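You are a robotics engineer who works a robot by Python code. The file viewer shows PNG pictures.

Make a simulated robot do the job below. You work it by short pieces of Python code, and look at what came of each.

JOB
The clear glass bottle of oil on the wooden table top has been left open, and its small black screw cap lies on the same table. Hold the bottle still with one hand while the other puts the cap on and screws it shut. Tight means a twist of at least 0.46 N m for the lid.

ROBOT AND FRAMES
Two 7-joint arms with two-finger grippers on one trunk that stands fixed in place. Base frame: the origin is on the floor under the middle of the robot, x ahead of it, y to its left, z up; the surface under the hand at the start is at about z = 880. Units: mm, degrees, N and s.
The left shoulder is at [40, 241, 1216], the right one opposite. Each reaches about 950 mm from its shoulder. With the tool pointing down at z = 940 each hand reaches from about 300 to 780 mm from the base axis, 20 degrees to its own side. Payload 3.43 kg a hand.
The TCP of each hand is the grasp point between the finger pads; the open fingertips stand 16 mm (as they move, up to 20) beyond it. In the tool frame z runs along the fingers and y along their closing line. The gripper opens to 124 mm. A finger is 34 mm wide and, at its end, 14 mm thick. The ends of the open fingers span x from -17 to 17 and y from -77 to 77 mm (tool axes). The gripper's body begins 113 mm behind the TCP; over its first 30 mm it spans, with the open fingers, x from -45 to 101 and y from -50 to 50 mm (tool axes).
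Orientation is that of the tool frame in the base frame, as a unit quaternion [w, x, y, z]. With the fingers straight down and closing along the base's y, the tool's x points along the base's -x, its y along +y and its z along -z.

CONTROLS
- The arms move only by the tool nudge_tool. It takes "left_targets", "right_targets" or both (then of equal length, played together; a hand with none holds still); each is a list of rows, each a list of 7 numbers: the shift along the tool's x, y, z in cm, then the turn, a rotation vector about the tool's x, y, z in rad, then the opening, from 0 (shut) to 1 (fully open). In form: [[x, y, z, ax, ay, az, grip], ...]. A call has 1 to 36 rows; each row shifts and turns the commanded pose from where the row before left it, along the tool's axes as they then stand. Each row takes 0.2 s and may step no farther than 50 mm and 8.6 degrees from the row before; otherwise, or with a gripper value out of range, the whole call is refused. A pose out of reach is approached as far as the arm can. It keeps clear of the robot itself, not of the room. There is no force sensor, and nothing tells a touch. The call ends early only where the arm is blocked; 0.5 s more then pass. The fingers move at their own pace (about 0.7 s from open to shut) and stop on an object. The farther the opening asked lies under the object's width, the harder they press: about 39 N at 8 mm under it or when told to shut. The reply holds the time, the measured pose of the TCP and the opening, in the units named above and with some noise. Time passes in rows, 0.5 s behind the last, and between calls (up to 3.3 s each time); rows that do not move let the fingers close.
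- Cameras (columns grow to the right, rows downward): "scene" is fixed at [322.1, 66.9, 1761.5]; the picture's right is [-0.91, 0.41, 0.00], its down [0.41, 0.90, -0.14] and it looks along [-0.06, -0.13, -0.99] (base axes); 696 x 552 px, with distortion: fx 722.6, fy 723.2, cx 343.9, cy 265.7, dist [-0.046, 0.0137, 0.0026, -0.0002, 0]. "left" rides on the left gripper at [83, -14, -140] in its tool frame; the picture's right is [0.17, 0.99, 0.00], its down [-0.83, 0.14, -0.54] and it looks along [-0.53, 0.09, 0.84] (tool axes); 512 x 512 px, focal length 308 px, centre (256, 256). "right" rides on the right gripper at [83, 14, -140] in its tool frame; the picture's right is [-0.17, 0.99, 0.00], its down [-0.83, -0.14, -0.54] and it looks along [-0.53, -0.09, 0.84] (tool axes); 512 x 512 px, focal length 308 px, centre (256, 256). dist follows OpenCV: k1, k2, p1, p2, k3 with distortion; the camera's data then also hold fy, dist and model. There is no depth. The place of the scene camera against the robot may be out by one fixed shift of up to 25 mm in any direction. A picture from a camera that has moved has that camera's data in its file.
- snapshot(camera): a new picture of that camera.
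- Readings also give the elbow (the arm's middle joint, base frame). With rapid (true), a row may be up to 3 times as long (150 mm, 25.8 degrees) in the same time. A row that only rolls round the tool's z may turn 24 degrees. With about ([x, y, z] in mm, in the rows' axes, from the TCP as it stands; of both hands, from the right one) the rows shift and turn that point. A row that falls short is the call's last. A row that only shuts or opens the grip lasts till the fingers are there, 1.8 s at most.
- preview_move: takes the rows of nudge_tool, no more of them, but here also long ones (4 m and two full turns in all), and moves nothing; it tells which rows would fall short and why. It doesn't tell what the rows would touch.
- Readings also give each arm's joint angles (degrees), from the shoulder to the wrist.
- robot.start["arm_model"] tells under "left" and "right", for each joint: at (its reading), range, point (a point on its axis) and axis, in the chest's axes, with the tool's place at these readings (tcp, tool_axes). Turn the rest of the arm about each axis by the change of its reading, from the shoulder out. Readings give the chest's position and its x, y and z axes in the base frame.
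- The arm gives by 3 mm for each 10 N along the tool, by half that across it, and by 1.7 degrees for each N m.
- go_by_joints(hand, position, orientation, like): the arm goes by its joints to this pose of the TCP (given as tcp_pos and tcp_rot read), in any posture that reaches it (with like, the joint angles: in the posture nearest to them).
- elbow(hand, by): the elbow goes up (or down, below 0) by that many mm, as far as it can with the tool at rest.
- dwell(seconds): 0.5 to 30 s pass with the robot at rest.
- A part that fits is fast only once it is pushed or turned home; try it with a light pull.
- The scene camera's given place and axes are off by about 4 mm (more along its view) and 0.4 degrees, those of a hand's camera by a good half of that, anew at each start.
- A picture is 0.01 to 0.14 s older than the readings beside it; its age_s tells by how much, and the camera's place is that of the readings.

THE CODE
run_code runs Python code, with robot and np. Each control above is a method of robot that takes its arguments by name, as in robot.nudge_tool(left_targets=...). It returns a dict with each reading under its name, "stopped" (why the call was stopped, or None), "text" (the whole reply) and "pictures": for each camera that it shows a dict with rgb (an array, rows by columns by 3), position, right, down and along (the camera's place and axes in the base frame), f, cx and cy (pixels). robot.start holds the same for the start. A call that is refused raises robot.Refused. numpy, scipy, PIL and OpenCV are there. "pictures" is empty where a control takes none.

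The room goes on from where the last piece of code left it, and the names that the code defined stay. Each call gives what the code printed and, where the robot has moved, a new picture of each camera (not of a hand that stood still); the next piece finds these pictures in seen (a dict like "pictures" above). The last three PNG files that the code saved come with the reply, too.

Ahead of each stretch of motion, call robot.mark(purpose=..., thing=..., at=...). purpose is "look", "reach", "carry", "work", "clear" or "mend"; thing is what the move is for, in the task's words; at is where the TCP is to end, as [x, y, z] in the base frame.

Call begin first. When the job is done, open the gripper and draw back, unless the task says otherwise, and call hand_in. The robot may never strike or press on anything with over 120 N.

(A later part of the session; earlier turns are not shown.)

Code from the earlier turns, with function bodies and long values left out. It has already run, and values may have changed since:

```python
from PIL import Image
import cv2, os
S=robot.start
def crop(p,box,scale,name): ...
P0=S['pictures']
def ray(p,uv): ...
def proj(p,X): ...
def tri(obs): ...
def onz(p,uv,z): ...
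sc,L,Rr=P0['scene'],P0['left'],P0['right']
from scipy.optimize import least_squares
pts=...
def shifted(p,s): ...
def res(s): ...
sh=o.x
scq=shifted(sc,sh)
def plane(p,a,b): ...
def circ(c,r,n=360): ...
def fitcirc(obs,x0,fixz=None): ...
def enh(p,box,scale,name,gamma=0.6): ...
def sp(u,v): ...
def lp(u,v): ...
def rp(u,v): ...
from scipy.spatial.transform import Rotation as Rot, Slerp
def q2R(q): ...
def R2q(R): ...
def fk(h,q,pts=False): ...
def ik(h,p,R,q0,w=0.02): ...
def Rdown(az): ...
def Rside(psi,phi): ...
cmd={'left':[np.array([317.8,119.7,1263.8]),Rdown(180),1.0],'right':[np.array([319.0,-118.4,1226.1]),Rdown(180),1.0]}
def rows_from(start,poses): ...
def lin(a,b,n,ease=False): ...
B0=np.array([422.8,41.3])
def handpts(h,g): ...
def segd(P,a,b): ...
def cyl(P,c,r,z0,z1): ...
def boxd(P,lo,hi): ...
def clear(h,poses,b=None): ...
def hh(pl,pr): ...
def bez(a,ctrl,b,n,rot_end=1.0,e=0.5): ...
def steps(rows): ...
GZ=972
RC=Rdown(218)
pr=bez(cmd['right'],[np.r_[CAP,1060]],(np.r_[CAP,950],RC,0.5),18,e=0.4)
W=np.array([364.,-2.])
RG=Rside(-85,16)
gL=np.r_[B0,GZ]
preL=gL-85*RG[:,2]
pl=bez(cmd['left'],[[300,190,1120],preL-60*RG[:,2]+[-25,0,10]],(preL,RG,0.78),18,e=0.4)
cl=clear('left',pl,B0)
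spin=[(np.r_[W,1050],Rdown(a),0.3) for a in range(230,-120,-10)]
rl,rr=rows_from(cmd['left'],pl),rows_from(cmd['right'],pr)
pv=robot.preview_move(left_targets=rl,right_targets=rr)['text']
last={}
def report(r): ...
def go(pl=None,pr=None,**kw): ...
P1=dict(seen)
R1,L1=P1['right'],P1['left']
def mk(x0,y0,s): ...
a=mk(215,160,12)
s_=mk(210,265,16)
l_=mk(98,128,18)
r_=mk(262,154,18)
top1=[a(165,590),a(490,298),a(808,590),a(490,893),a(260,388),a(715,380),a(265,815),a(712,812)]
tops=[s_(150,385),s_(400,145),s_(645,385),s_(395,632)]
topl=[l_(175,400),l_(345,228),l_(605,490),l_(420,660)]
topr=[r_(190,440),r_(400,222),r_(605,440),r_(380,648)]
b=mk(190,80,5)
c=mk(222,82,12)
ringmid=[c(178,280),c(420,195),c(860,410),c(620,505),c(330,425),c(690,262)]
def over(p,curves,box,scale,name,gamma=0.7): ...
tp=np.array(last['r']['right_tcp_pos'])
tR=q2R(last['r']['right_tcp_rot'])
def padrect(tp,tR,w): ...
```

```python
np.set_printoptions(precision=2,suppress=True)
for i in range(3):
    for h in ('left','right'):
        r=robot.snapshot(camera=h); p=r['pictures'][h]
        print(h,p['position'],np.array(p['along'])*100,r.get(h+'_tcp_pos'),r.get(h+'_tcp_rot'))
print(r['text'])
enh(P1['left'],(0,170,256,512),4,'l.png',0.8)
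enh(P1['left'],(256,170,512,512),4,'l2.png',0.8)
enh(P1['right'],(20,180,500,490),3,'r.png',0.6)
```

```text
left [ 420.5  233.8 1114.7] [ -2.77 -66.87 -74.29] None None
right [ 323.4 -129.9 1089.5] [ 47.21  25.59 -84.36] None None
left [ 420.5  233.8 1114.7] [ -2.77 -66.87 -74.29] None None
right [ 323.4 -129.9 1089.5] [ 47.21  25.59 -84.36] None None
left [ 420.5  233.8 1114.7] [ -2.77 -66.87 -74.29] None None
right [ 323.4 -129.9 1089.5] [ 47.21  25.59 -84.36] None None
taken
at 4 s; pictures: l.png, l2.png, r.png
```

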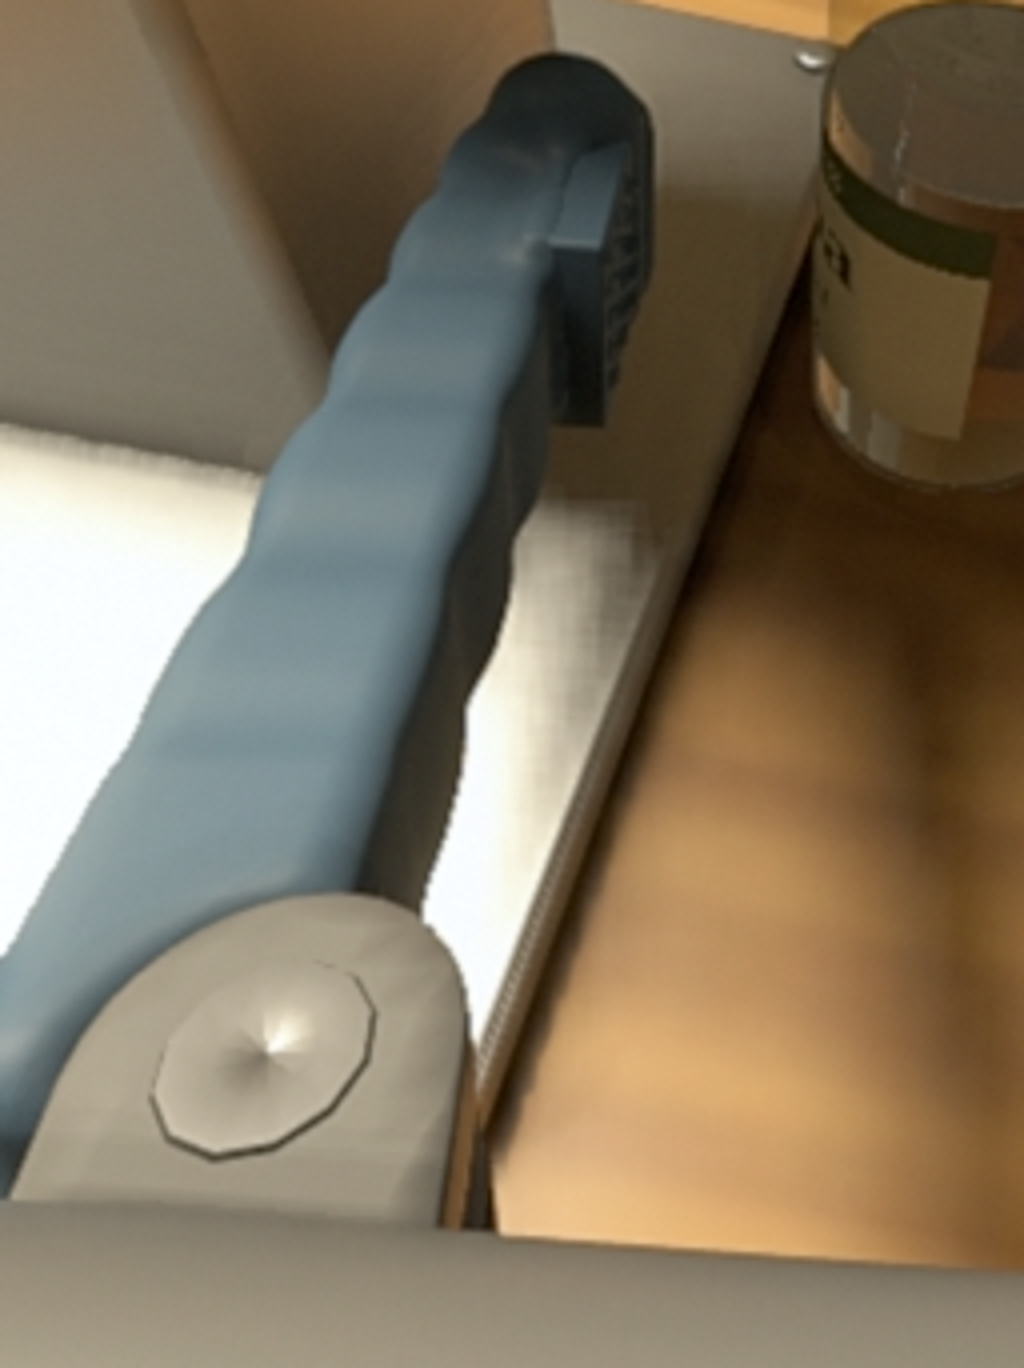

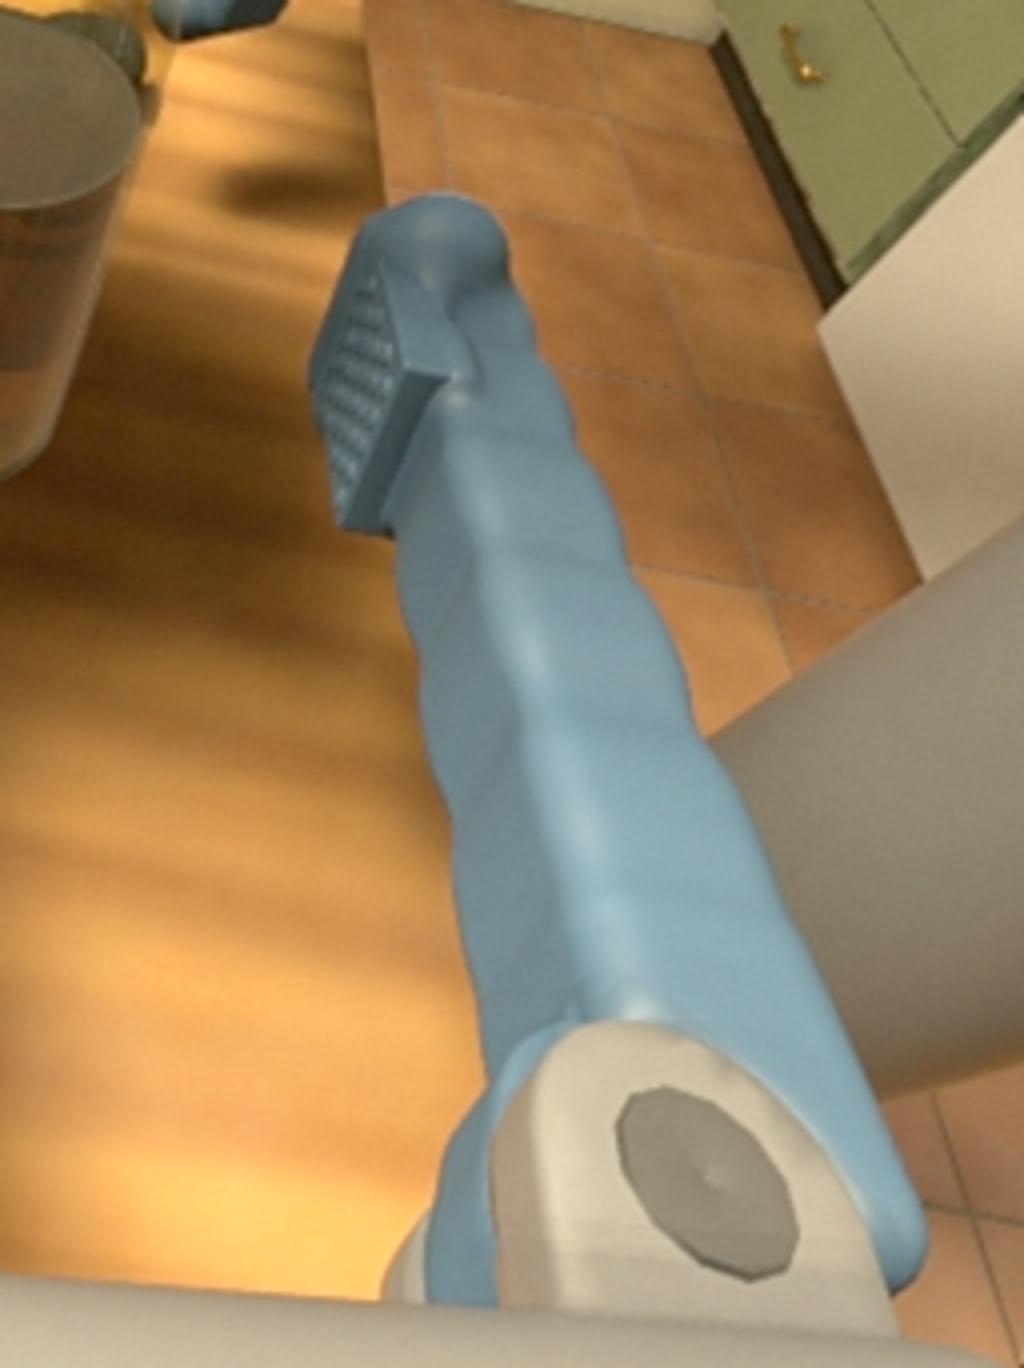

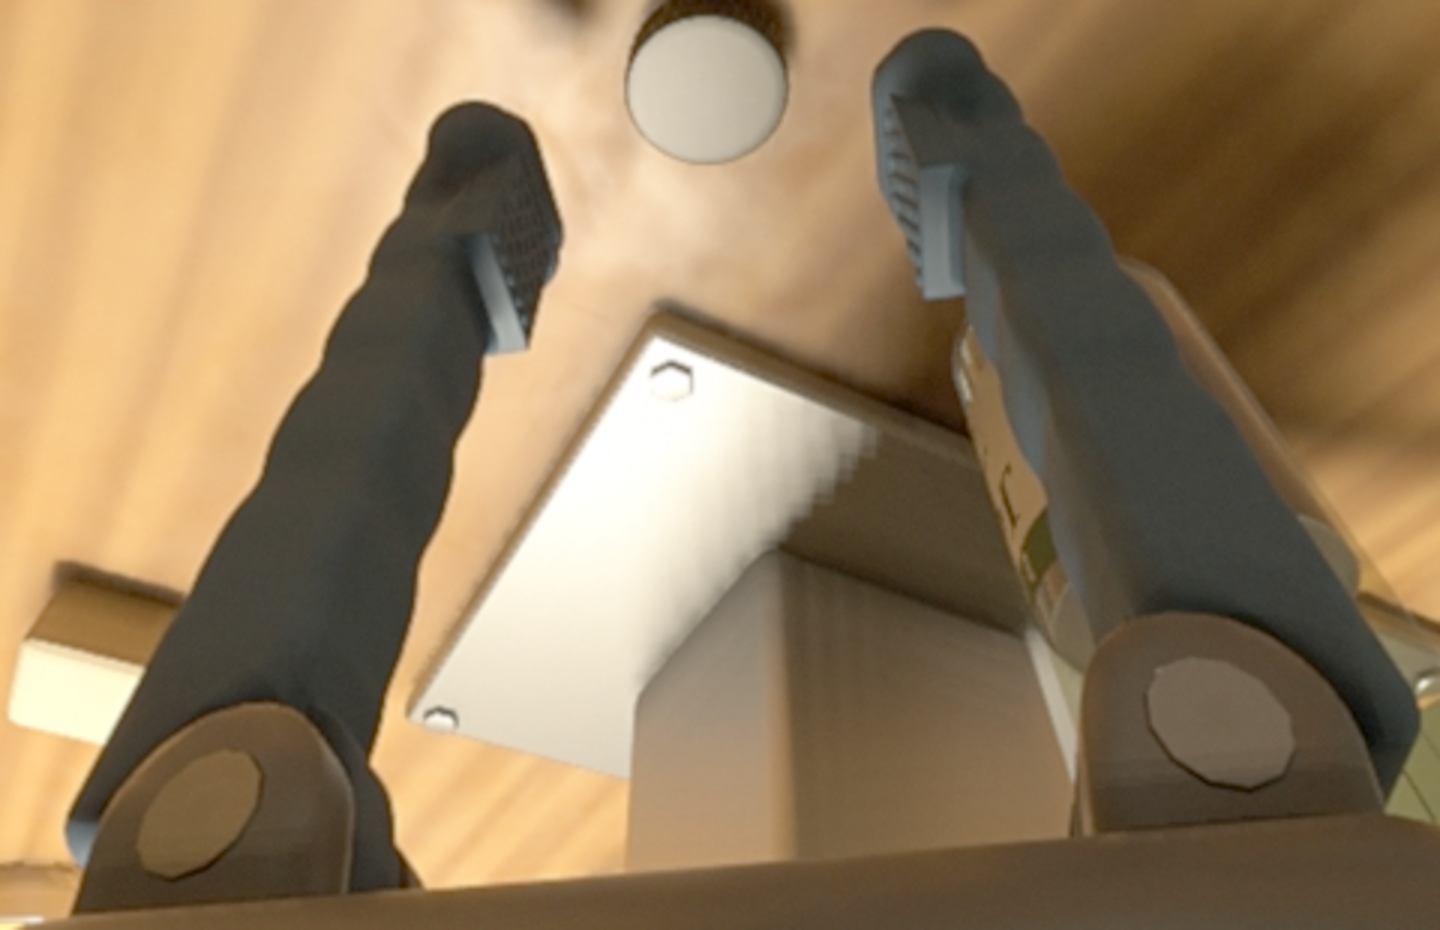

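```python
r1=last['r']
def pose_of(r,h): return np.array(r[h+'_tcp_pos'],float), q2R(r[h+'_tcp_rot'])
NOM={'left':(np.array([83,-14,-140.]),),'right':(np.array([83,14,-140.]),)}
def Rc(p): return np.stack([p['right'],p['down'],p['along']],1)
def orth(M): U,_,V=np.linalg.svd(M); return U@V
MOUNT={}
for h in ('left','right'):
    o=[]
    for r,p in ((S,P0[h]),(r1,P1[h])):
        t,R=pose_of(r,h); print(h,R.T@(p['position']-t),(R.T@Rc(p)).T.ravel())
        o.append((R.T@(p['position']-t),R.T@Rc(p)))
```

```text
left [  80.5   -14.82 -139.33] [ 0.17  0.99  0.   -0.83  0.14 -0.54 -0.53  0.09  0.84]
left [  84.03  -13.89 -139.75] [ 0.17  0.99 -0.   -0.83  0.14 -0.54 -0.53  0.09  0.84]
right [  83.    11.3 -140.2] [-0.16  0.99 -0.   -0.83 -0.14 -0.54 -0.53 -0.09  0.84]
right [  83.26   13.16 -140.23] [-0.17  0.99 -0.   -0.83 -0.14 -0.54 -0.53 -0.09  0.84]
at 4 s; pictures: none, as the robot has not moved
```

```python
def nomR(h):
    s=1 if h=='left' else -1
    al=np.array([-83,14*s,131.5]); 
    return None
MR={h:orth(sum(pose_of(r,h)[1].T@Rc(p) for r,p in ((S,P0[h]),(r1,P1[h])))) for h in ('left','right')}
MP={'left':np.array([83,-14,-140.]),'right':np.array([83,14,-140.])}
shots={'L0':('left',P0['left'],pose_of(S,'left'),(np.array([317.8,119.7,1263.8]),Rdown(180))),
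       'R0':('right',P0['right'],pose_of(S,'right'),(np.array([319.0,-118.4,1226.1]),Rdown(180))),
       'L1':('left',P1['left'],pose_of(r1,'left'),tuple(cmd['left'][:2])),
       'R1':('right',P1['right'],pose_of(r1,'right'),tuple(cmd['right'][:2]))}
h_=lambda x0,y0,s,u,v:(x0+u/s-0.5,y0+v/s-0.5)
m5=lambda uv:(uv[0]-0.5,uv[1]-0.5)
WP={k:{n:m5(uv) for n,uv in zip(('S','L0','R0'),v) if uv} for k,v in pts.items() if k in 'B C D E F cup'.split()}
WP['B']['R1']=h_(20,180,3,652,337); WP['C']['R1']=h_(20,180,3,672,380); WP['D']['R1']=h_(20,180,3,410,717); WP['C']['L1']=h_(190,80,5,62,522)
CIRC={'cap':{'R1':top1,'S':tops,'L0':topl,'R0':topr},
 'ring':{'L1':ringmid,'S':[sp(166,490),sp(355,297),sp(548,490),sp(355,688)],'L0':[lp(127,705),lp(260,595),lp(420,740),lp(290,860)]},
 'bot':{'L1':[b(70,960),b(130,1035),b(240,1062),b(340,1045),b(398,995)],'S':[sp(845,430),sp(790,265),sp(800,580)],'L0':[lp(445,103),lp(600,175),lp(665,310),lp(330,145)],'R0':[rp(125,350),rp(200,185),rp(400,78)]},
 'oil':{'L1':[b(92,550),b(150,478),b(270,452),b(420,490),b(507,605),b(440,688),b(320,710),b(170,665)],'S':[sp(130,480),sp(440,150),sp(755,460),sp(450,795),sp(660,235),sp(215,690)],'L0':[lp(130,490),lp(340,305),lp(585,550),lp(390,740),lp(520,390)],'R0':[rp(325,540),rp(400,385),rp(620,295)]}}
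# tool features: (shot, kind, side y, side x, uv)
TF=[('L1','disc',-1,1,h_(0,170,4,268,1050)),('L1','disc',1,1,h_(256,170,4,710,1180)),('R1','disc',-1,1,h_(20,180,3,200,813)),('R1','disc',1,1,h_(20,180,3,1220,722)),
 ('L1','p97',-1,1,h_(0,170,4,603,247)),('L1','p97',1,1,h_(256,170,4,407,372)),('L1','p97',-1,-1,h_(0,170,4,606,425)),('L1','p97',1,-1,h_(256,170,4,338,527)),
 ('R1','p61',-1,1,h_(150,170,5,162,442)),('R1','p61',1,1,h_(150,170,5,885,331)),('R1','p61',-1,-1,h_(150,170,5,231,631)),('R1','p61',1,-1,h_(150,170,5,890,548)),
 ('L0','p124',-1,1,h_(80,110,6,272,722)),('L0','p124',1,1,h_(0,0,2,760,533)),('L0','p124',-1,-1,h_(0,0,2,257,551)),('L0','p124',1,-1,h_(0,0,2,722,613)),
 ('R0','p124',-1,1,h_(0,0,2,268,532)),('R0','p124',1,1,h_(250,130,6,762,605)),('R0','p124',-1,-1,h_(0,0,2,305,611)),('R0','p124',1,-1,h_(250,130,6,760,877))]
# right hand's pad corners seen from the left camera: (cam shot, hand shot, kind, sy, sx, uv)
XF=[('L1','R1','p61',-1,-1,h_(240,90,9,272,178)),('L1','R1','p61',1,-1,h_(240,90,9,592,462))]
class V:
    def __init__(s): s.i={};s.x=[]
    def add(s,k,v): s.i[k]=slice(len(s.x),len(s.x)+len(v)); s.x+=list(v)
def ex(w): return Rot.from_rotvec(np.radians(w)).as_matrix()
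def pj(p,X):
    if 'dist' in p: return proj(p,X)
    c=(np.atleast_2d(X)-p['position'])@Rc(p); return c[:,:2]/c[:,2:]*p['f']+[p['cx']+PP,p['cy']+PP]
PP=-0.5
def mkcam(h,t,R,m):
    Rm=R@ex(m[3:])@MR[h]
    return {'position':t+R@(MP[h]+m[:3]),'right':Rm[:,0],'down':Rm[:,1],'along':Rm[:,2],'f':308.3,'cx':256.,'cy':256.}
def circ_res(p,uvs,c,r):
    Q=pj(p,circ(c,r,720)); o=[]
    cen=Q.mean(0)
    for uv in uvs:
        i=np.argmin(((Q-uv)**2).sum(1)); t=Q[(i+1)%720]-Q[i-1]; n=np.array([t[1],-t[0]])/np.linalg.norm(t)
        if n@(Q[i]-cen)<0:n=-n
        o.append(n@(np.array(uv)-Q[i]))
    return o
v=V()
v.add('mleft',[0]*6);v.add('mright',[0]*6);v.add('S',list(sh)+[0,0,0])
for k in shots: v.add(k,[0]*6)
for k,x in dict(B=[469,-66,895],C=[480,-57,897],D=[681,-65,895],E=[469,268,890],F=[683,269,892],cup=[447,-278,958]).items(): v.add('w'+k,x)
v.add('cap',[398,-89,898,18.3]);v.add('bxy',[423,41]);v.add('ring',[1035,17.2]);v.add('bot',[883,31.5]);v.add('oil',[972,30.5])
v.add('disc',[22,45,-100]);v.add('hw',[13]);v.add('p61',[32,-25]);v.add('p97',[48,-25]);v.add('p124',[58,-25])
def unpack(x):
    g=lambda k:x[v.i[k]]; cams={};hp={}
    for k,(h,p,(t,R),c) in shots.items():
        d=g(k); hp[k]=(t+d[:3],ex(d[3:])@R); cams[k]=mkcam(h,*hp[k],g('m'+h))
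    s=dict(sc); s['position']=sc['position']+g('S')[:3]; M=ex(g('S')[3:])@orth(Rc(sc)); s['right'],s['down'],s['along']=M.T; cams['S']=s
    return g,cams,hp
def tf(g,kind,sy,sx):
    if kind=='disc': d=g('disc'); return np.array([d[0],sy*d[1],d[2]])
    d=g(kind); return np.array([sx*g('hw')[0],sy*d[0],d[1]])
def F(x,parts=False):
    g,cams,hp=unpack(x); r={}
    r['pri']=np.r_[g('mleft')[:3]/1.6,g('mleft')[3:]/0.17,g('mright')[:3]/1.6,g('mright')[3:]/0.17,g('S')[:3]/15,g('S')[3:]/0.27]
    o=[]
    for k,(h,p,(t,R),c) in shots.items():
        T,RR=hp[k]; n=mkcam(h,T,RR,np.zeros(6))
        o+=list((T-t)/1.0)+list(g(k)[3:]/0.12)+list((n['position']-p['position'])/1.0)+list(np.degrees(Rot.from_matrix(Rc(n)@orth(Rc(p)).T).as_rotvec())/0.12)+list((T-c[0])/1.2)+list(np.degrees(Rot.from_matrix(RR@c[1].T).as_rotvec())/0.3)
    r['pose']=np.array(o)
    r['wp']=np.concatenate([(pj(cams[n],g('w'+k))[0]-uv)/0.6 for k,d in WP.items() for n,uv in d.items()])
    o=[]
    for k,d in CIRC.items():
        c,rad=(g('cap')[:3],g('cap')[3]) if k=='cap' else (np.r_[g('bxy'),g(k)[0]],g(k)[1])
        for n,uvs in d.items(): o+=circ_res(cams[n],uvs,c,rad)
    r['circ']=np.array(o)/0.6
    r['tf']=np.concatenate([(pj(cams[s],hp[s][0]+hp[s][1]@tf(g,k,sy,sx))[0]-uv)/0.6 for s,k,sy,sx,uv in TF])
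    r['xf']=np.concatenate([(pj(cams[s],hp[s2][0]+hp[s2][1]@tf(g,k,sy,sx))[0]-uv)/0.7 for s,s2,k,sy,sx,uv in XF])
    return r if parts else np.concatenate(list(r.values()))
o=least_squares(F,np.array(v.x,float),loss='soft_l1',f_scale=2,diff_step=None,x_scale=1.0,max_nfev=40)
cov=np.linalg.pinv(o.jac.T@o.jac); sd=np.sqrt(np.diag(cov))
for k,s in v.i.items(): print(k,o.x[s],'+-',sd[s])
for k,x in F(o.x,True).items(): print(k,np.sqrt(np.mean(x**2)),np.abs(x).max())
print(F(o.x,True)['tf'],F(o.x,True)['xf'])
BA=o.x.copy()
```

```text
mleft [-1.95  1.72  2.65  0.04 -0.04 -0.12] +- [0.6  0.25 1.05 0.07 0.1  0.09]
mright [ 0.76 -0.65 -1.39 -0.01 -0.16 -0.06] +- [0.61 0.29 1.07 0.08 0.12 0.1 ]
S [ -3.21 -13.53   0.63  -0.09   0.07   0.27] +- [2.62 2.8  3.37 0.2  0.18 0.16]
L0 [ 1.55 -0.23 -0.16 -0.05 -0.01 -0.02] +- [0.6  0.55 0.59 0.08 0.07 0.08]
R0 [ 0.26 -1.2   0.17  0.   -0.03  0.04] +- [0.54 0.61 0.58 0.07 0.07 0.08]
L1 [-0.91 -0.01  0.39  0.    0.05 -0.12] +- [0.48 0.62 0.6  0.08 0.08 0.08]
R1 [-0.21 -0.05 -0.02  0.01 -0.01  0.01] +- [0.47 0.52 0.57 0.08 0.08 0.08]
wB [473.41 -64.92 890.59] +- [1.   0.69 1.61]
wC [483.62 -54.57 893.39] +- [0.8  0.67 1.09]
wD [687.15 -63.05 890.99] +- [1.67 0.89 1.68]
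wE [471.54 271.71 888.31] +- [2.13 2.42 3.89]
wF [685.12 272.39 892.  ] +- [4.4  2.9  4.73]
wcup [ 451.77 -279.33  953.59] +- [1.76 2.13 4.5 ]
cap [400.66 -87.68 893.82  18.64] +- [0.67 0.57 1.48 0.18]
bxy [425.61  44.36] +- [0.47 0.59]
ring [1032.13   17.13] +- [0.74 0.18]
bot [886.07  32.98] +- [1.53 0.45]
oil [969.73  30.78] +- [0.74 0.19]
disc [  13.81   38.5  -105.23] +- [0.74 0.48 0.97]
hw [12.1] +- [0.12]
p61 [ 33.43 -20.53] +- [0.26 0.81]
p97 [ 46.11 -21.19] +- [0.34 0.85]
p124 [ 56.06 -22.62] +- [0.38 0.81]
pri 0.7530765409340335 1.658685641882796
pose 0.4918027178270849 1.5473842663059827
wp 0.7107720615052553 2.208110264186824
circ 0.7183898722900475 2.047132538264706
tf 0.916277320718863 3.6999302642875405
xf 0.23080618263449074 0.40410526125636387
[-0.24  0.84 -0.   -0.86 -0.04 -0.01 -0.17 -0.07  0.04  0.   -0.2  -1.81
  0.02  0.92  0.6   0.35 -0.63 -1.72 -1.55  0.76 -0.46  0.84  0.35 -0.53
  0.59 -0.8  -0.78  0.4   0.35  0.4  -0.21 -0.06  0.73  0.87  3.7   1.09
 -0.45 -0.76  0.14 -0.86] [-0.18 -0.4   0.11 -0.08]
at 4 s; pictures: none, as the robot has not moved
```

```python
g_,cams_,hp_=unpack(BA)
ML={'left':g_('mleft').copy(),'right':g_('mright').copy()}; SC=cams_['S']
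B0=np.array([425.2,45.0]); GZ=970.; CAP=np.array([400.5,-87.7])
gL=np.r_[B0,GZ]; gR=np.r_[CAP,902.0]
pl=bez(cmd['left'],[gL-45*RG[:,2]],(gL,RG,0.78),6,e=0.8)
pr=bez(cmd['right'],[np.r_[CAP,935]],(gR,RC,0.47),6,e=0.9)
print(clear('left',pl,B0),clear('right',pr,B0),hh(pl,pr))
pl+=[(gL,RG,0.78),(gL,RG,0.0)]; pr+=[(gR,RC,0.47),(gR,RC,0.0)]
robot.mark(purpose='reach',thing='bottle of oil (left hand) and its screw cap (right hand)',at=[float(v) for v in gL])
r2=go(pl,pr)
```

```text
{'lever': 64.4, 'ball': 132.0, 'axle': 53.4, 'hopper': 81.0, 'box': 16.6, 'table': 62.5, 'plate': 48.5, 'bottle': 16.2} {'lever': 84.0, 'ball': 178.7, 'axle': 84.9, 'hopper': 94.3, 'box': 101.7, 'table': -1.0, 'plate': 46.4, 'bottle': 35.5} 38.67780015001322
left pos [425.6  45.9 969.8] err [ 0.4  0.9 -0.2] rot err(base) [-0.24 -0.14 0.07] az -85.4 open 63.2 q [56.5, 60.7, -81.0, 119.2, -48.1, 29.7, -87.1] elbow [213.9, 545.3, 1107.0]
right pos [402.7 -87.7 902.1] err [2.2 0.  0.1] rot err(base) [-0.07 0.22 -0.08] az -142.1 open 36.9 q [87.6, 33.1, -99.3, 120.9, -127.1, 98.5, -159.5] elbow [365.0, -416.4, 1196.2]
stopped None clock 7.2
at 7 s; pictures: scene, right, left
```

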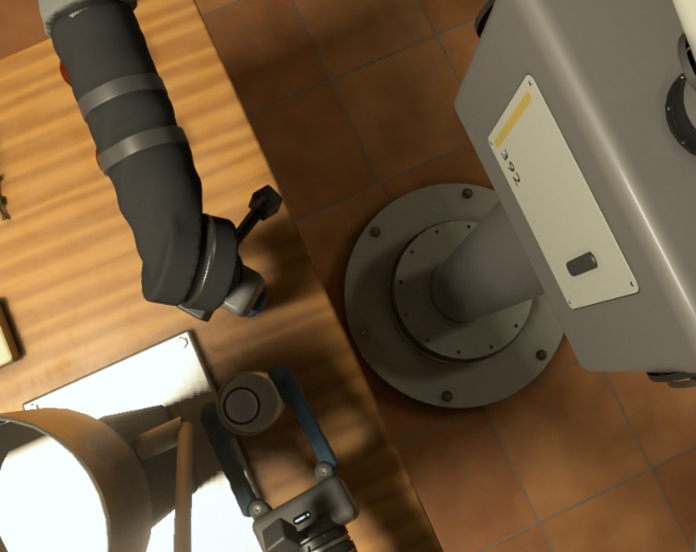

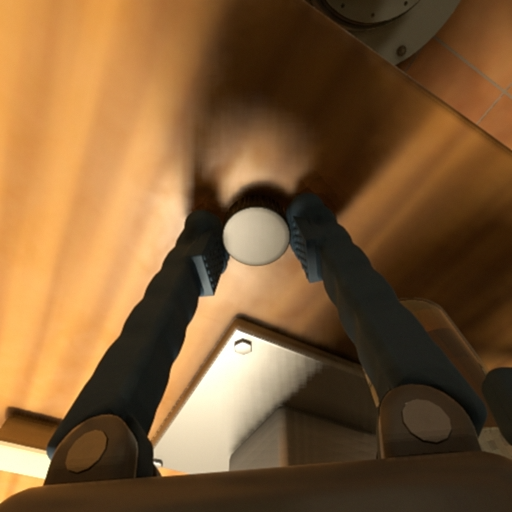

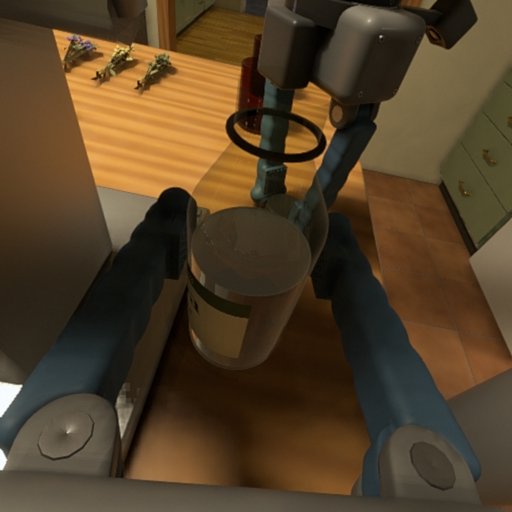

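```python
P2=dict(seen)
def toolcam(h,rgb):
    c=mkcam(h,np.zeros(3),np.eye(3),ML[h]); c['rgb']=rgb; return c
def overp(p,curves,box,scale,name,gamma=0.7):
    enh(p,box,scale,name,gamma); im=np.array(Image.open(name))
    for X,col in curves:
        uv=(pj(p,X)+0.5-np.array(box[:2]))*scale
        for u in uv: cv2.circle(im,(int(round(u[0])),int(round(u[1]))),2,col,-1)
    Image.fromarray(im).save(name)
tc=toolcam('right',P2['right']['rgb'])
overp(tc,[(circ([0,0,8],18.5,60),(0,255,0)),(circ([0,0,22],18.5,60),(255,0,0))],(185,170,330,300),7,'r.png',0.45)
def basecam(h,rgb,pose=None):
    t,R=pose if pose is not None else cmd[h][:2]
    c=mkcam(h,t,R,ML[h]); c['rgb']=rgb; return c
lc=basecam('left',P2['left']['rgb'])
overp(lc,[(circ([425.2,45,1032.1],17.1,60),(0,255,0)),(circ([425.2,45,969.7],30.8,60),(255,0,0)),(circ([400.5,-87.7,894],18.5,40),(0,255,255))],(180,95,345,300),5,'l.png',0.7)
enh(P2['scene'],(190,350,320,460),8,'s.png')
```

```text
at 7 s; pictures: r.png, l.png, s.png
```

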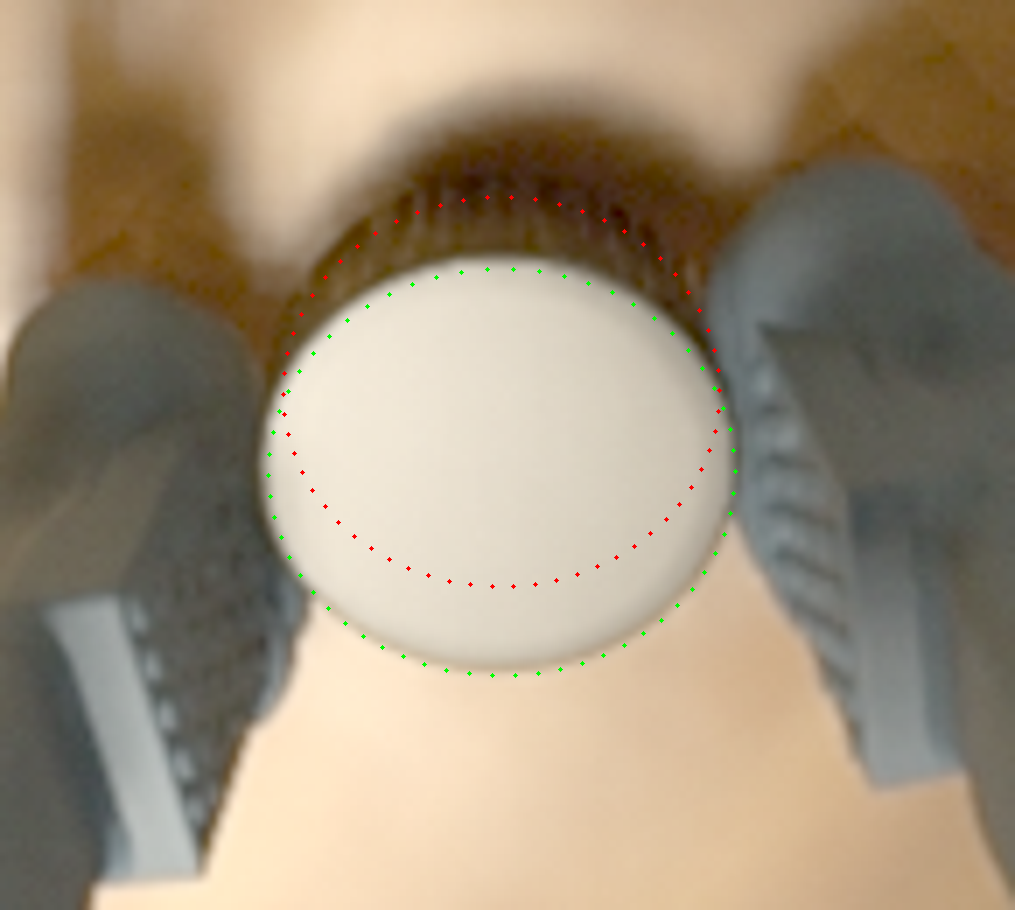

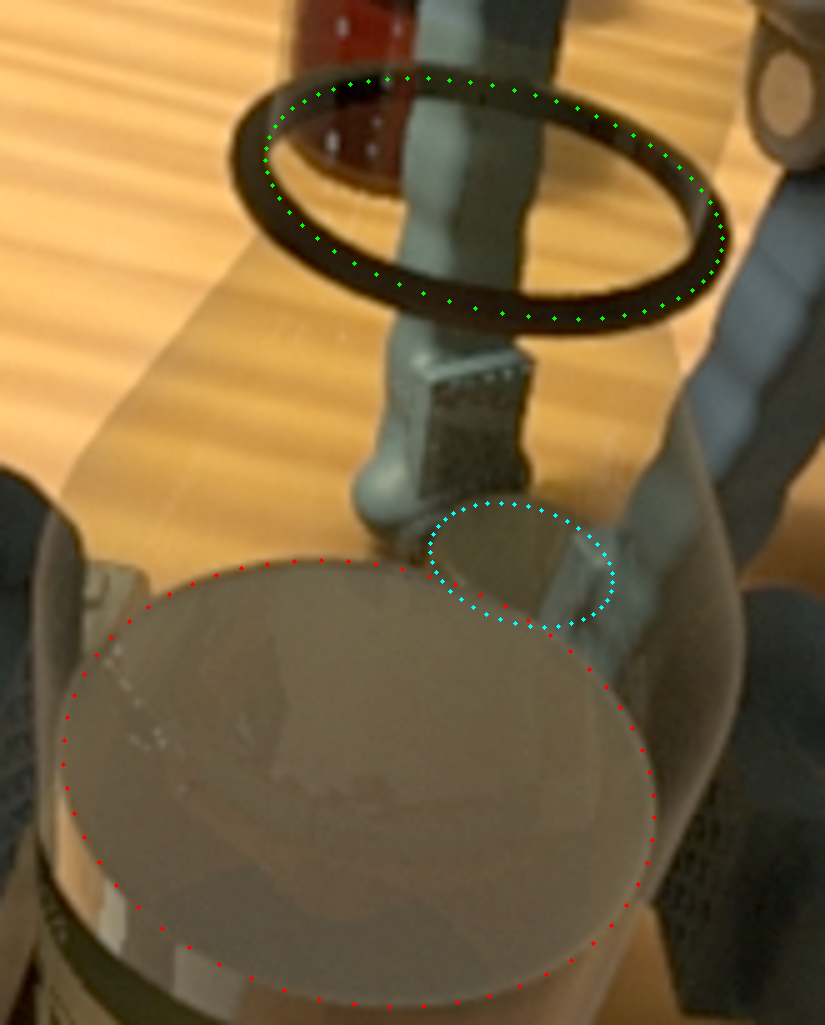

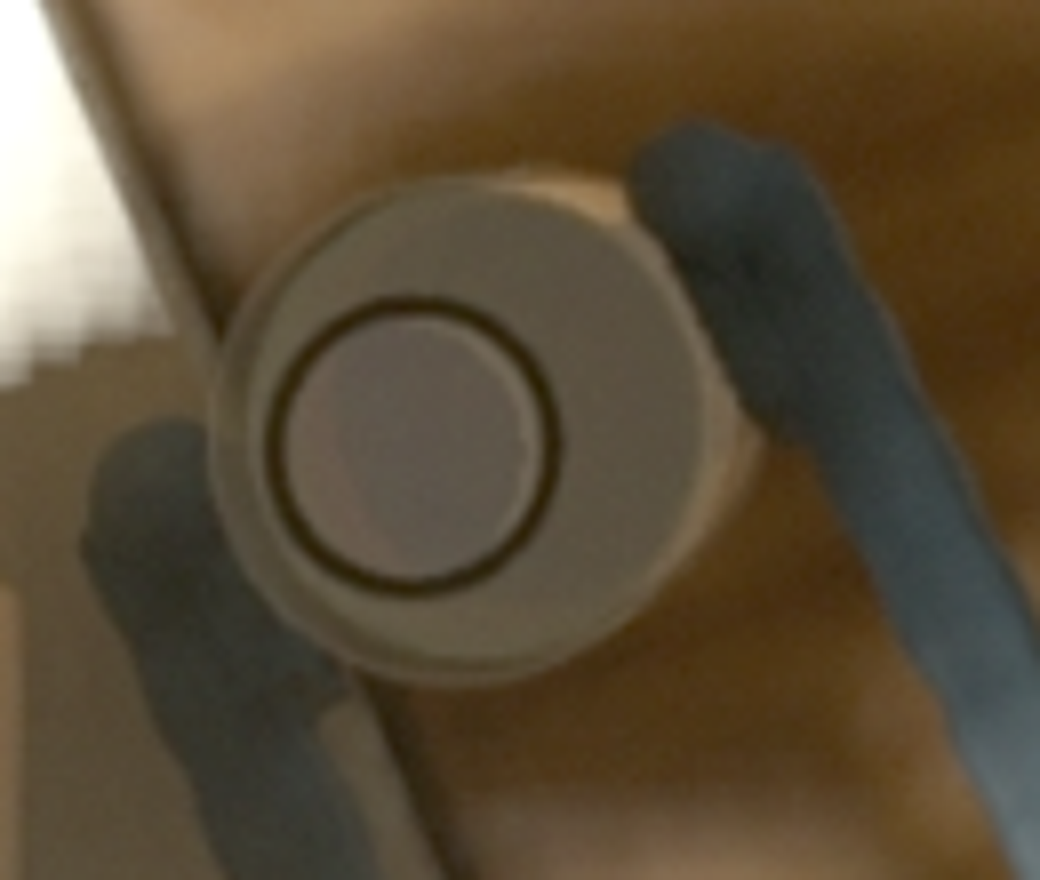

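```python
W=np.array([364.,-2.])
def ss(u): u=np.clip(u,0,1); return 3*u*u-2*u**3
n=15; pl=[];pr=[]
RW=Rdown(225)
capT=np.r_[W+[0.9,0],1068.]
for i in range(1,n+1):
    s=ss((i-3)/10); z=GZ+8*ss(i/4)-8.3*ss((i-11)/4)
    pl.append((np.r_[B0+(W-B0)*s,z],RG,0.0))
    zr=902+(1078-902)*ss(i/9)-10*ss((i-11)/4); s2=ss((i-6)/8)
    pr.append((np.r_[CAP+(capT[:2]-CAP)*s2,zr],Rdown(218+7*ss((i-2)/12)),0.0))
for a_,b_ in zip(pl,pr):
    P=np.vstack([handpts('right',0.3),circ([0,0,22],18.5,20)])@b_[1].T+b_[0]; dz=a_[0][2]-GZ
    d=min(cyl(P,a_[0][:2],32,880,1010+dz).min(),cyl(P,a_[0][:2],19,880,1034+dz).min())
    print(a_[0],b_[0],round(d,1),round(hh([(a_[0],RG,.52)],[(b_[0],b_[1],.3)]),1))
print(clear('right',[(p,R,.3) for p,R,_ in pr]))
rl,rr=rows_from(cmd['left'],pl),rows_from(cmd['right'],pr); print(steps(rl),steps(rr))
pv=robot.preview_move(left_targets=rl,right_targets=rr)['text']; print(pv)
```

```text
[425.2   45.   971.25] [400.5  -87.7  908.04] 36.8 47.4
[425.2  45.  974. ] [400.5  -87.7  924.21] 42.4 48.1
[425.2   45.   976.75] [400.5  -87.7  947.63] 52.4 52.0
[423.49  43.68 978.  ] [400.5  -87.7  975.39] 56.7 57.3
[418.84  40.11 978.  ] [ 400.5   -87.7  1004.61] 55.9 61.6
[411.98  34.85 978.  ] [ 400.5   -87.7  1032.37] 53.5 64.4
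[403.66  28.46 978.  ] [ 398.97  -84.02 1055.79] 48.1 69.7
[394.6  21.5 978. ] [ 394.94  -74.31 1071.96] 41.7 73.7
[385.54  14.54 978.  ] [ 389.24  -60.58 1078.  ] 25.8 73.3
[377.22   8.15 978.  ] [ 382.7   -44.85 1078.  ] 17.0 67.8
[370.36   2.89 978.  ] [ 376.16  -29.12 1078.  ] 14.0 62.6
[365.71  -0.68 976.7 ] [ 370.46  -15.39 1076.44] 13.7 57.9
[364.    -2.   973.85] [ 366.43   -5.68 1073.  ] 13.2 48.3
[364.  -2. 971.] [ 364.9    -2.   1069.56] 12.6 45.1
[364.   -2.  969.7] [ 364.9   -2.  1068. ] 12.3 45.1
{'lever': 81.0, 'ball': 113.8, 'axle': 81.5, 'hopper': 72.1, 'box': 101.7, 'table': 5.0, 'plate': 46.8}
(np.float64(11.420422661180304), np.float64(0.0)) (np.float64(29.212620027434923), np.float64(0.8668981481481655))
every row is in reach
at 7 s; pictures: scene
```

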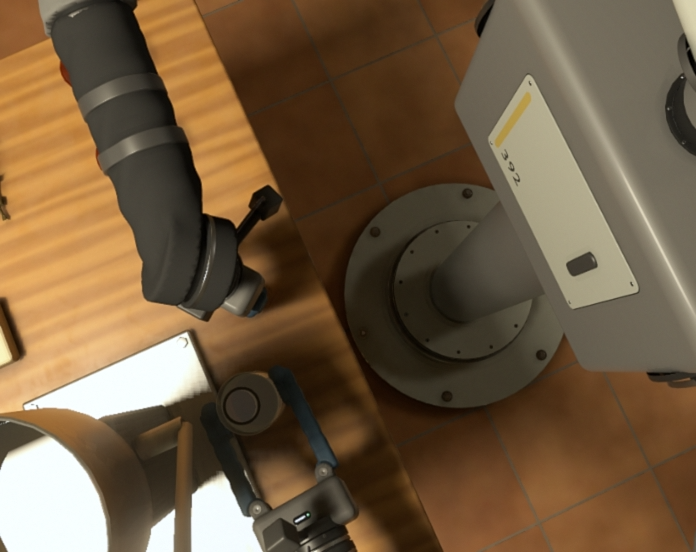

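```python
robot.mark(purpose='carry',thing='screw cap over the mouth of the bottle, with the bottle drawn clear of the lever',at=[float(v) for v in capT])
r3=go(pl,pr); print(r3['text'])
```

```text
left pos [369.1   1.7 981.8] err [ 5.1  3.7 12.1] rot err(base) [0.30 -2.75 0.23] az -94.3 open 66.0 q [66.4, 59.4, -95.7, 131.1, -59.9, 11.8, -67.6] elbow [232.4, 541.3, 1125.0]
right pos [ 363.9   -1.9 1071.4] err [-1.   0.1  3.4] rot err(base) [0.27 0.24 0.03] az -135.0 open 36.9 q [103.5, 20.0, -86.2, 117.6, -110.7, 111.1, -162.8] elbow [384.3, -336.0, 1300.4]
stopped None clock 10.6
clock: 10.6
left_tcp_pos: [369.1, 1.7, 981.8]
left_tcp_rot: [0.391, 0.58, -0.549, 0.457]
left_opening: 66.0
left_joint angles: [66.4, 59.4, -95.7, 131.1, -59.9, 11.8, -67.6]
left_elbow: [232.4, 541.3, 1125.0]
right_tcp_pos: [363.9, -1.9, 1071.4]
right_tcp_rot: [-0.001, -0.383, 0.924, 0.003]
right_opening: 36.9
right_joint angles: [103.5, 20.0, -86.2, 117.6, -110.7, 111.1, -162.8]
right_elbow: [384.3, -336.0, 1300.4]
left joints allow a turn about the tool's z of: [110.0, -360.0]
right joints allow a turn about the tool's z of: [360.0, -10.0]
chest position: [-1.3, 0.6, 1215.6]
chest axes: [[1.0, 0.0, 0.0006], [0.0, 1.0, -0.0002], [-0.0006, 0.0002, 1.0]]
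at 11 s; pictures: scene, right, left
```

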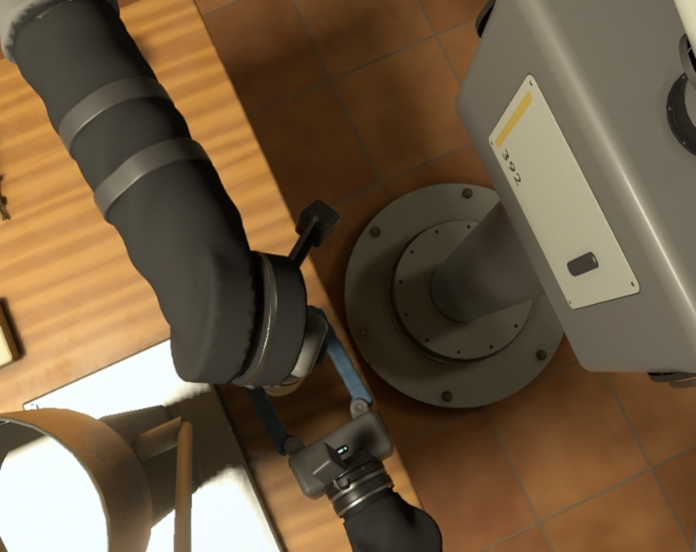

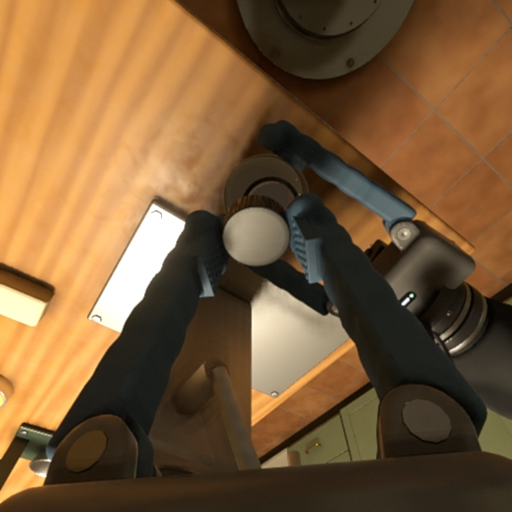

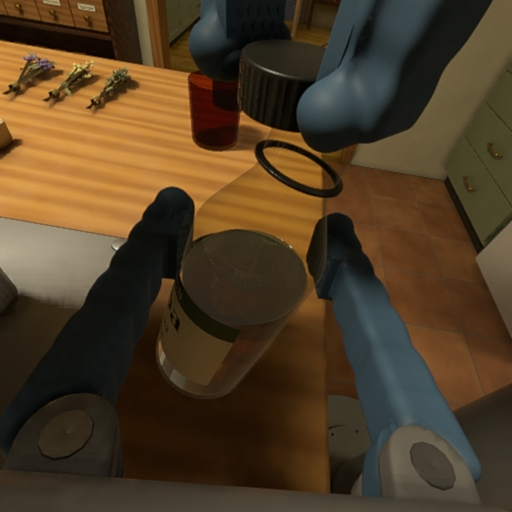

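```python
P3=dict(seen)
def pose_from_cam(h,p):
    R=orth(Rc(p))@MR[h].T; return p['position']-R@MP[h],R
for h in ('left','right'):
    for p in (P3[h],robot.snapshot(camera=h)['pictures'][h]):
        t,R=pose_from_cam(h,p); print(h,t,t-cmd[h][0],np.degrees(Rot.from_matrix(R@cmd[h][1].T).as_rotvec()),p['age_s'])
print(list(r3['pictures'].keys()))
print('fk',fk('left',r3['left_joint angles'])[0],fk('left',r2['left_joint angles'])[0],fk('left',r1['left_joint angles'])[0])
enh(P3['left'],(130,20,380,420),3,'l.png',0.6)
enh(P3['right'],(190,100,490,400),4,'r.png',0.6)
enh(P3['scene'],(220,290,460,552),4,'s.png',0.6)
```

```text
left [369.56   0.53 980.68] [ 5.56  2.53 10.98] [ 0.3  -2.76  0.18] 0.036
left [369.56   0.53 980.68] [ 5.56  2.53 10.98] [ 0.3  -2.76  0.18] 0.036
right [ 366.18   -3.03 1071.2 ] [ 1.28 -1.03  3.2 ] [ 0.26  0.19 -0.05] 0.028
right [ 366.18   -3.03 1071.2 ] [ 1.28 -1.03  3.2 ] [ 0.26  0.19 -0.05] 0.028
[]
fk [369.31   1.23 981.26] [426.46  45.3  969.98] [416.48 123.28 995.63]
at 11 s; pictures: l.png, r.png, s.png
```

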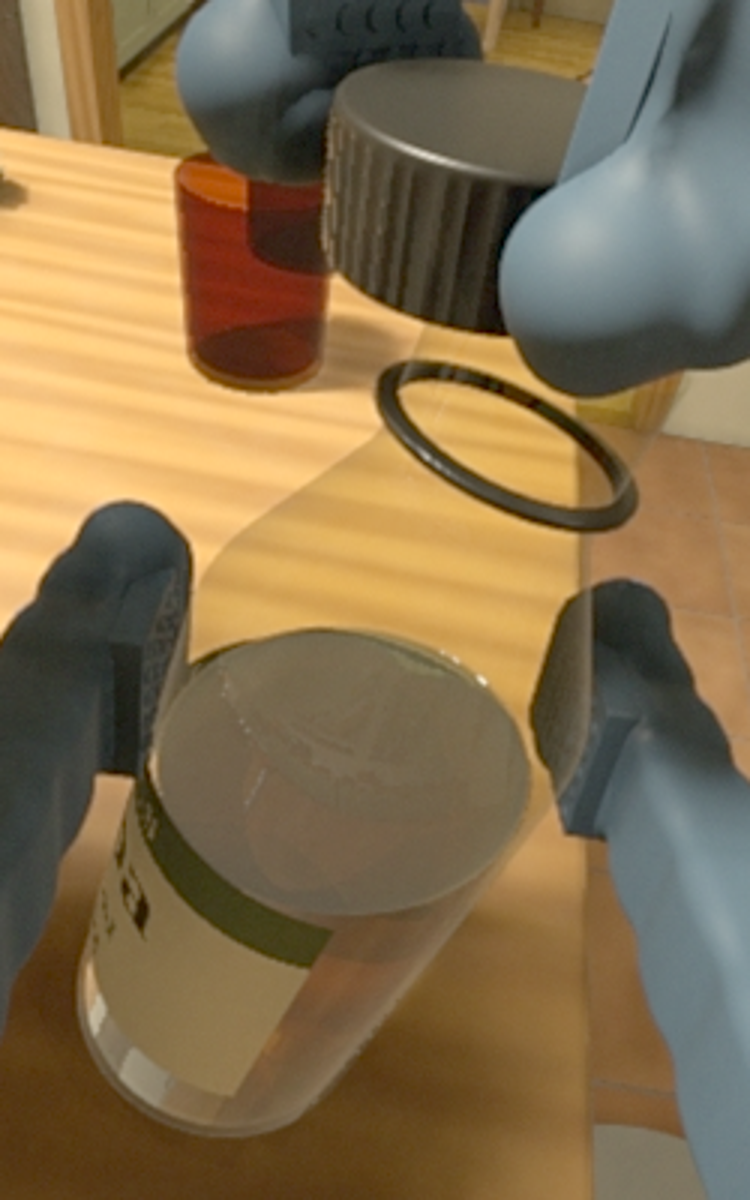

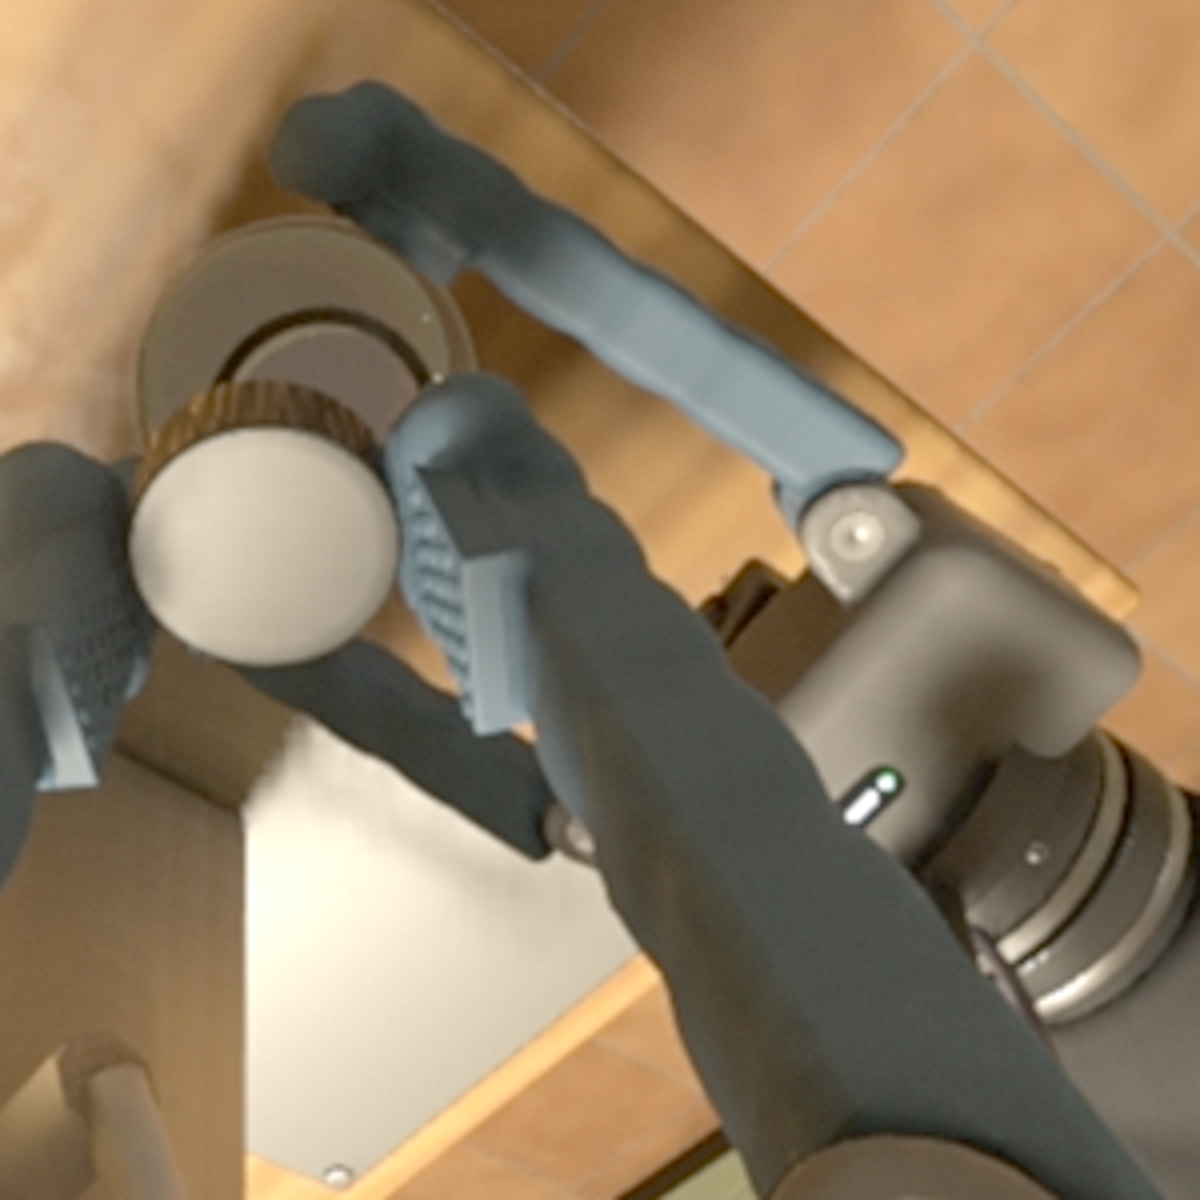

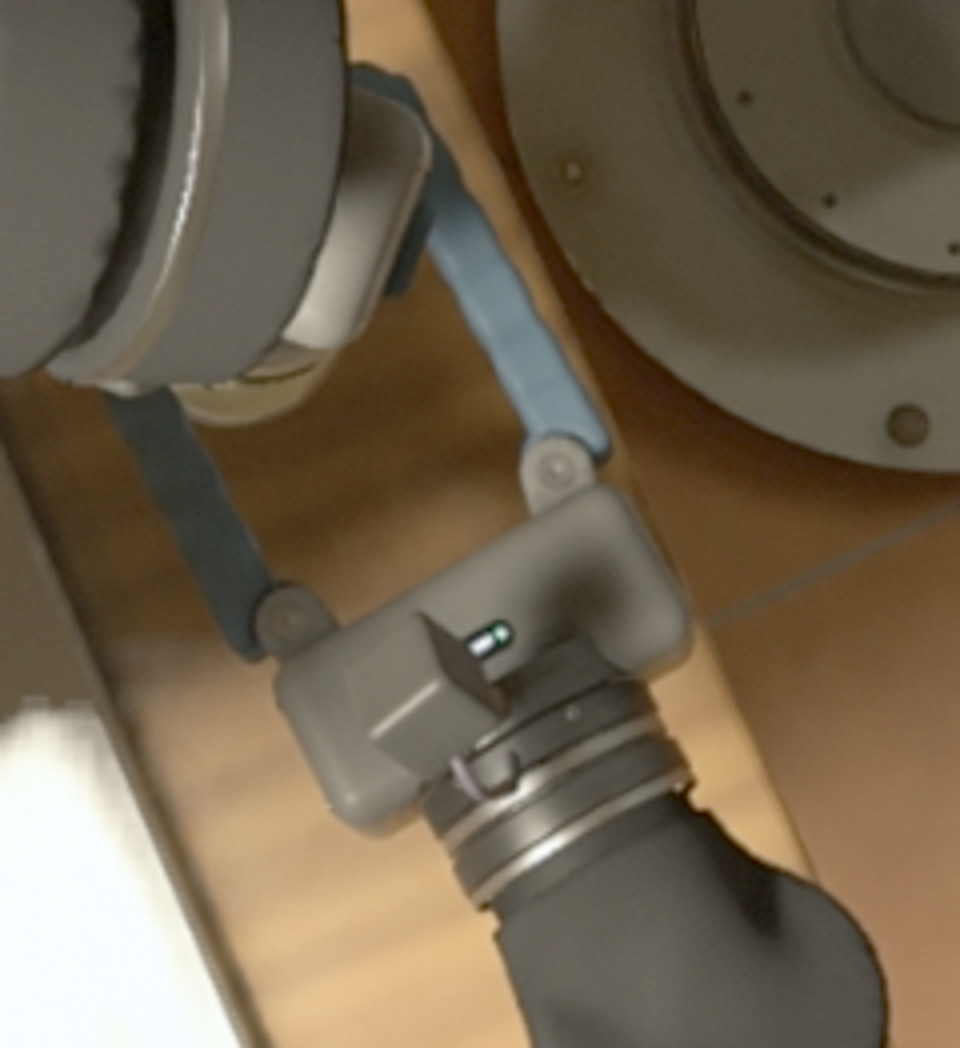

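```python
enh(P1['left'],(205,20,325,150),8,'l1.png',1.0)
enh(P2['left'],(195,0,365,190),6,'l2.png',0.7)
enh(P3['left'],(215,30,395,220),6,'l3.png',0.8)
```

```text
at 11 s; pictures: l1.png, l2.png, l3.png
```

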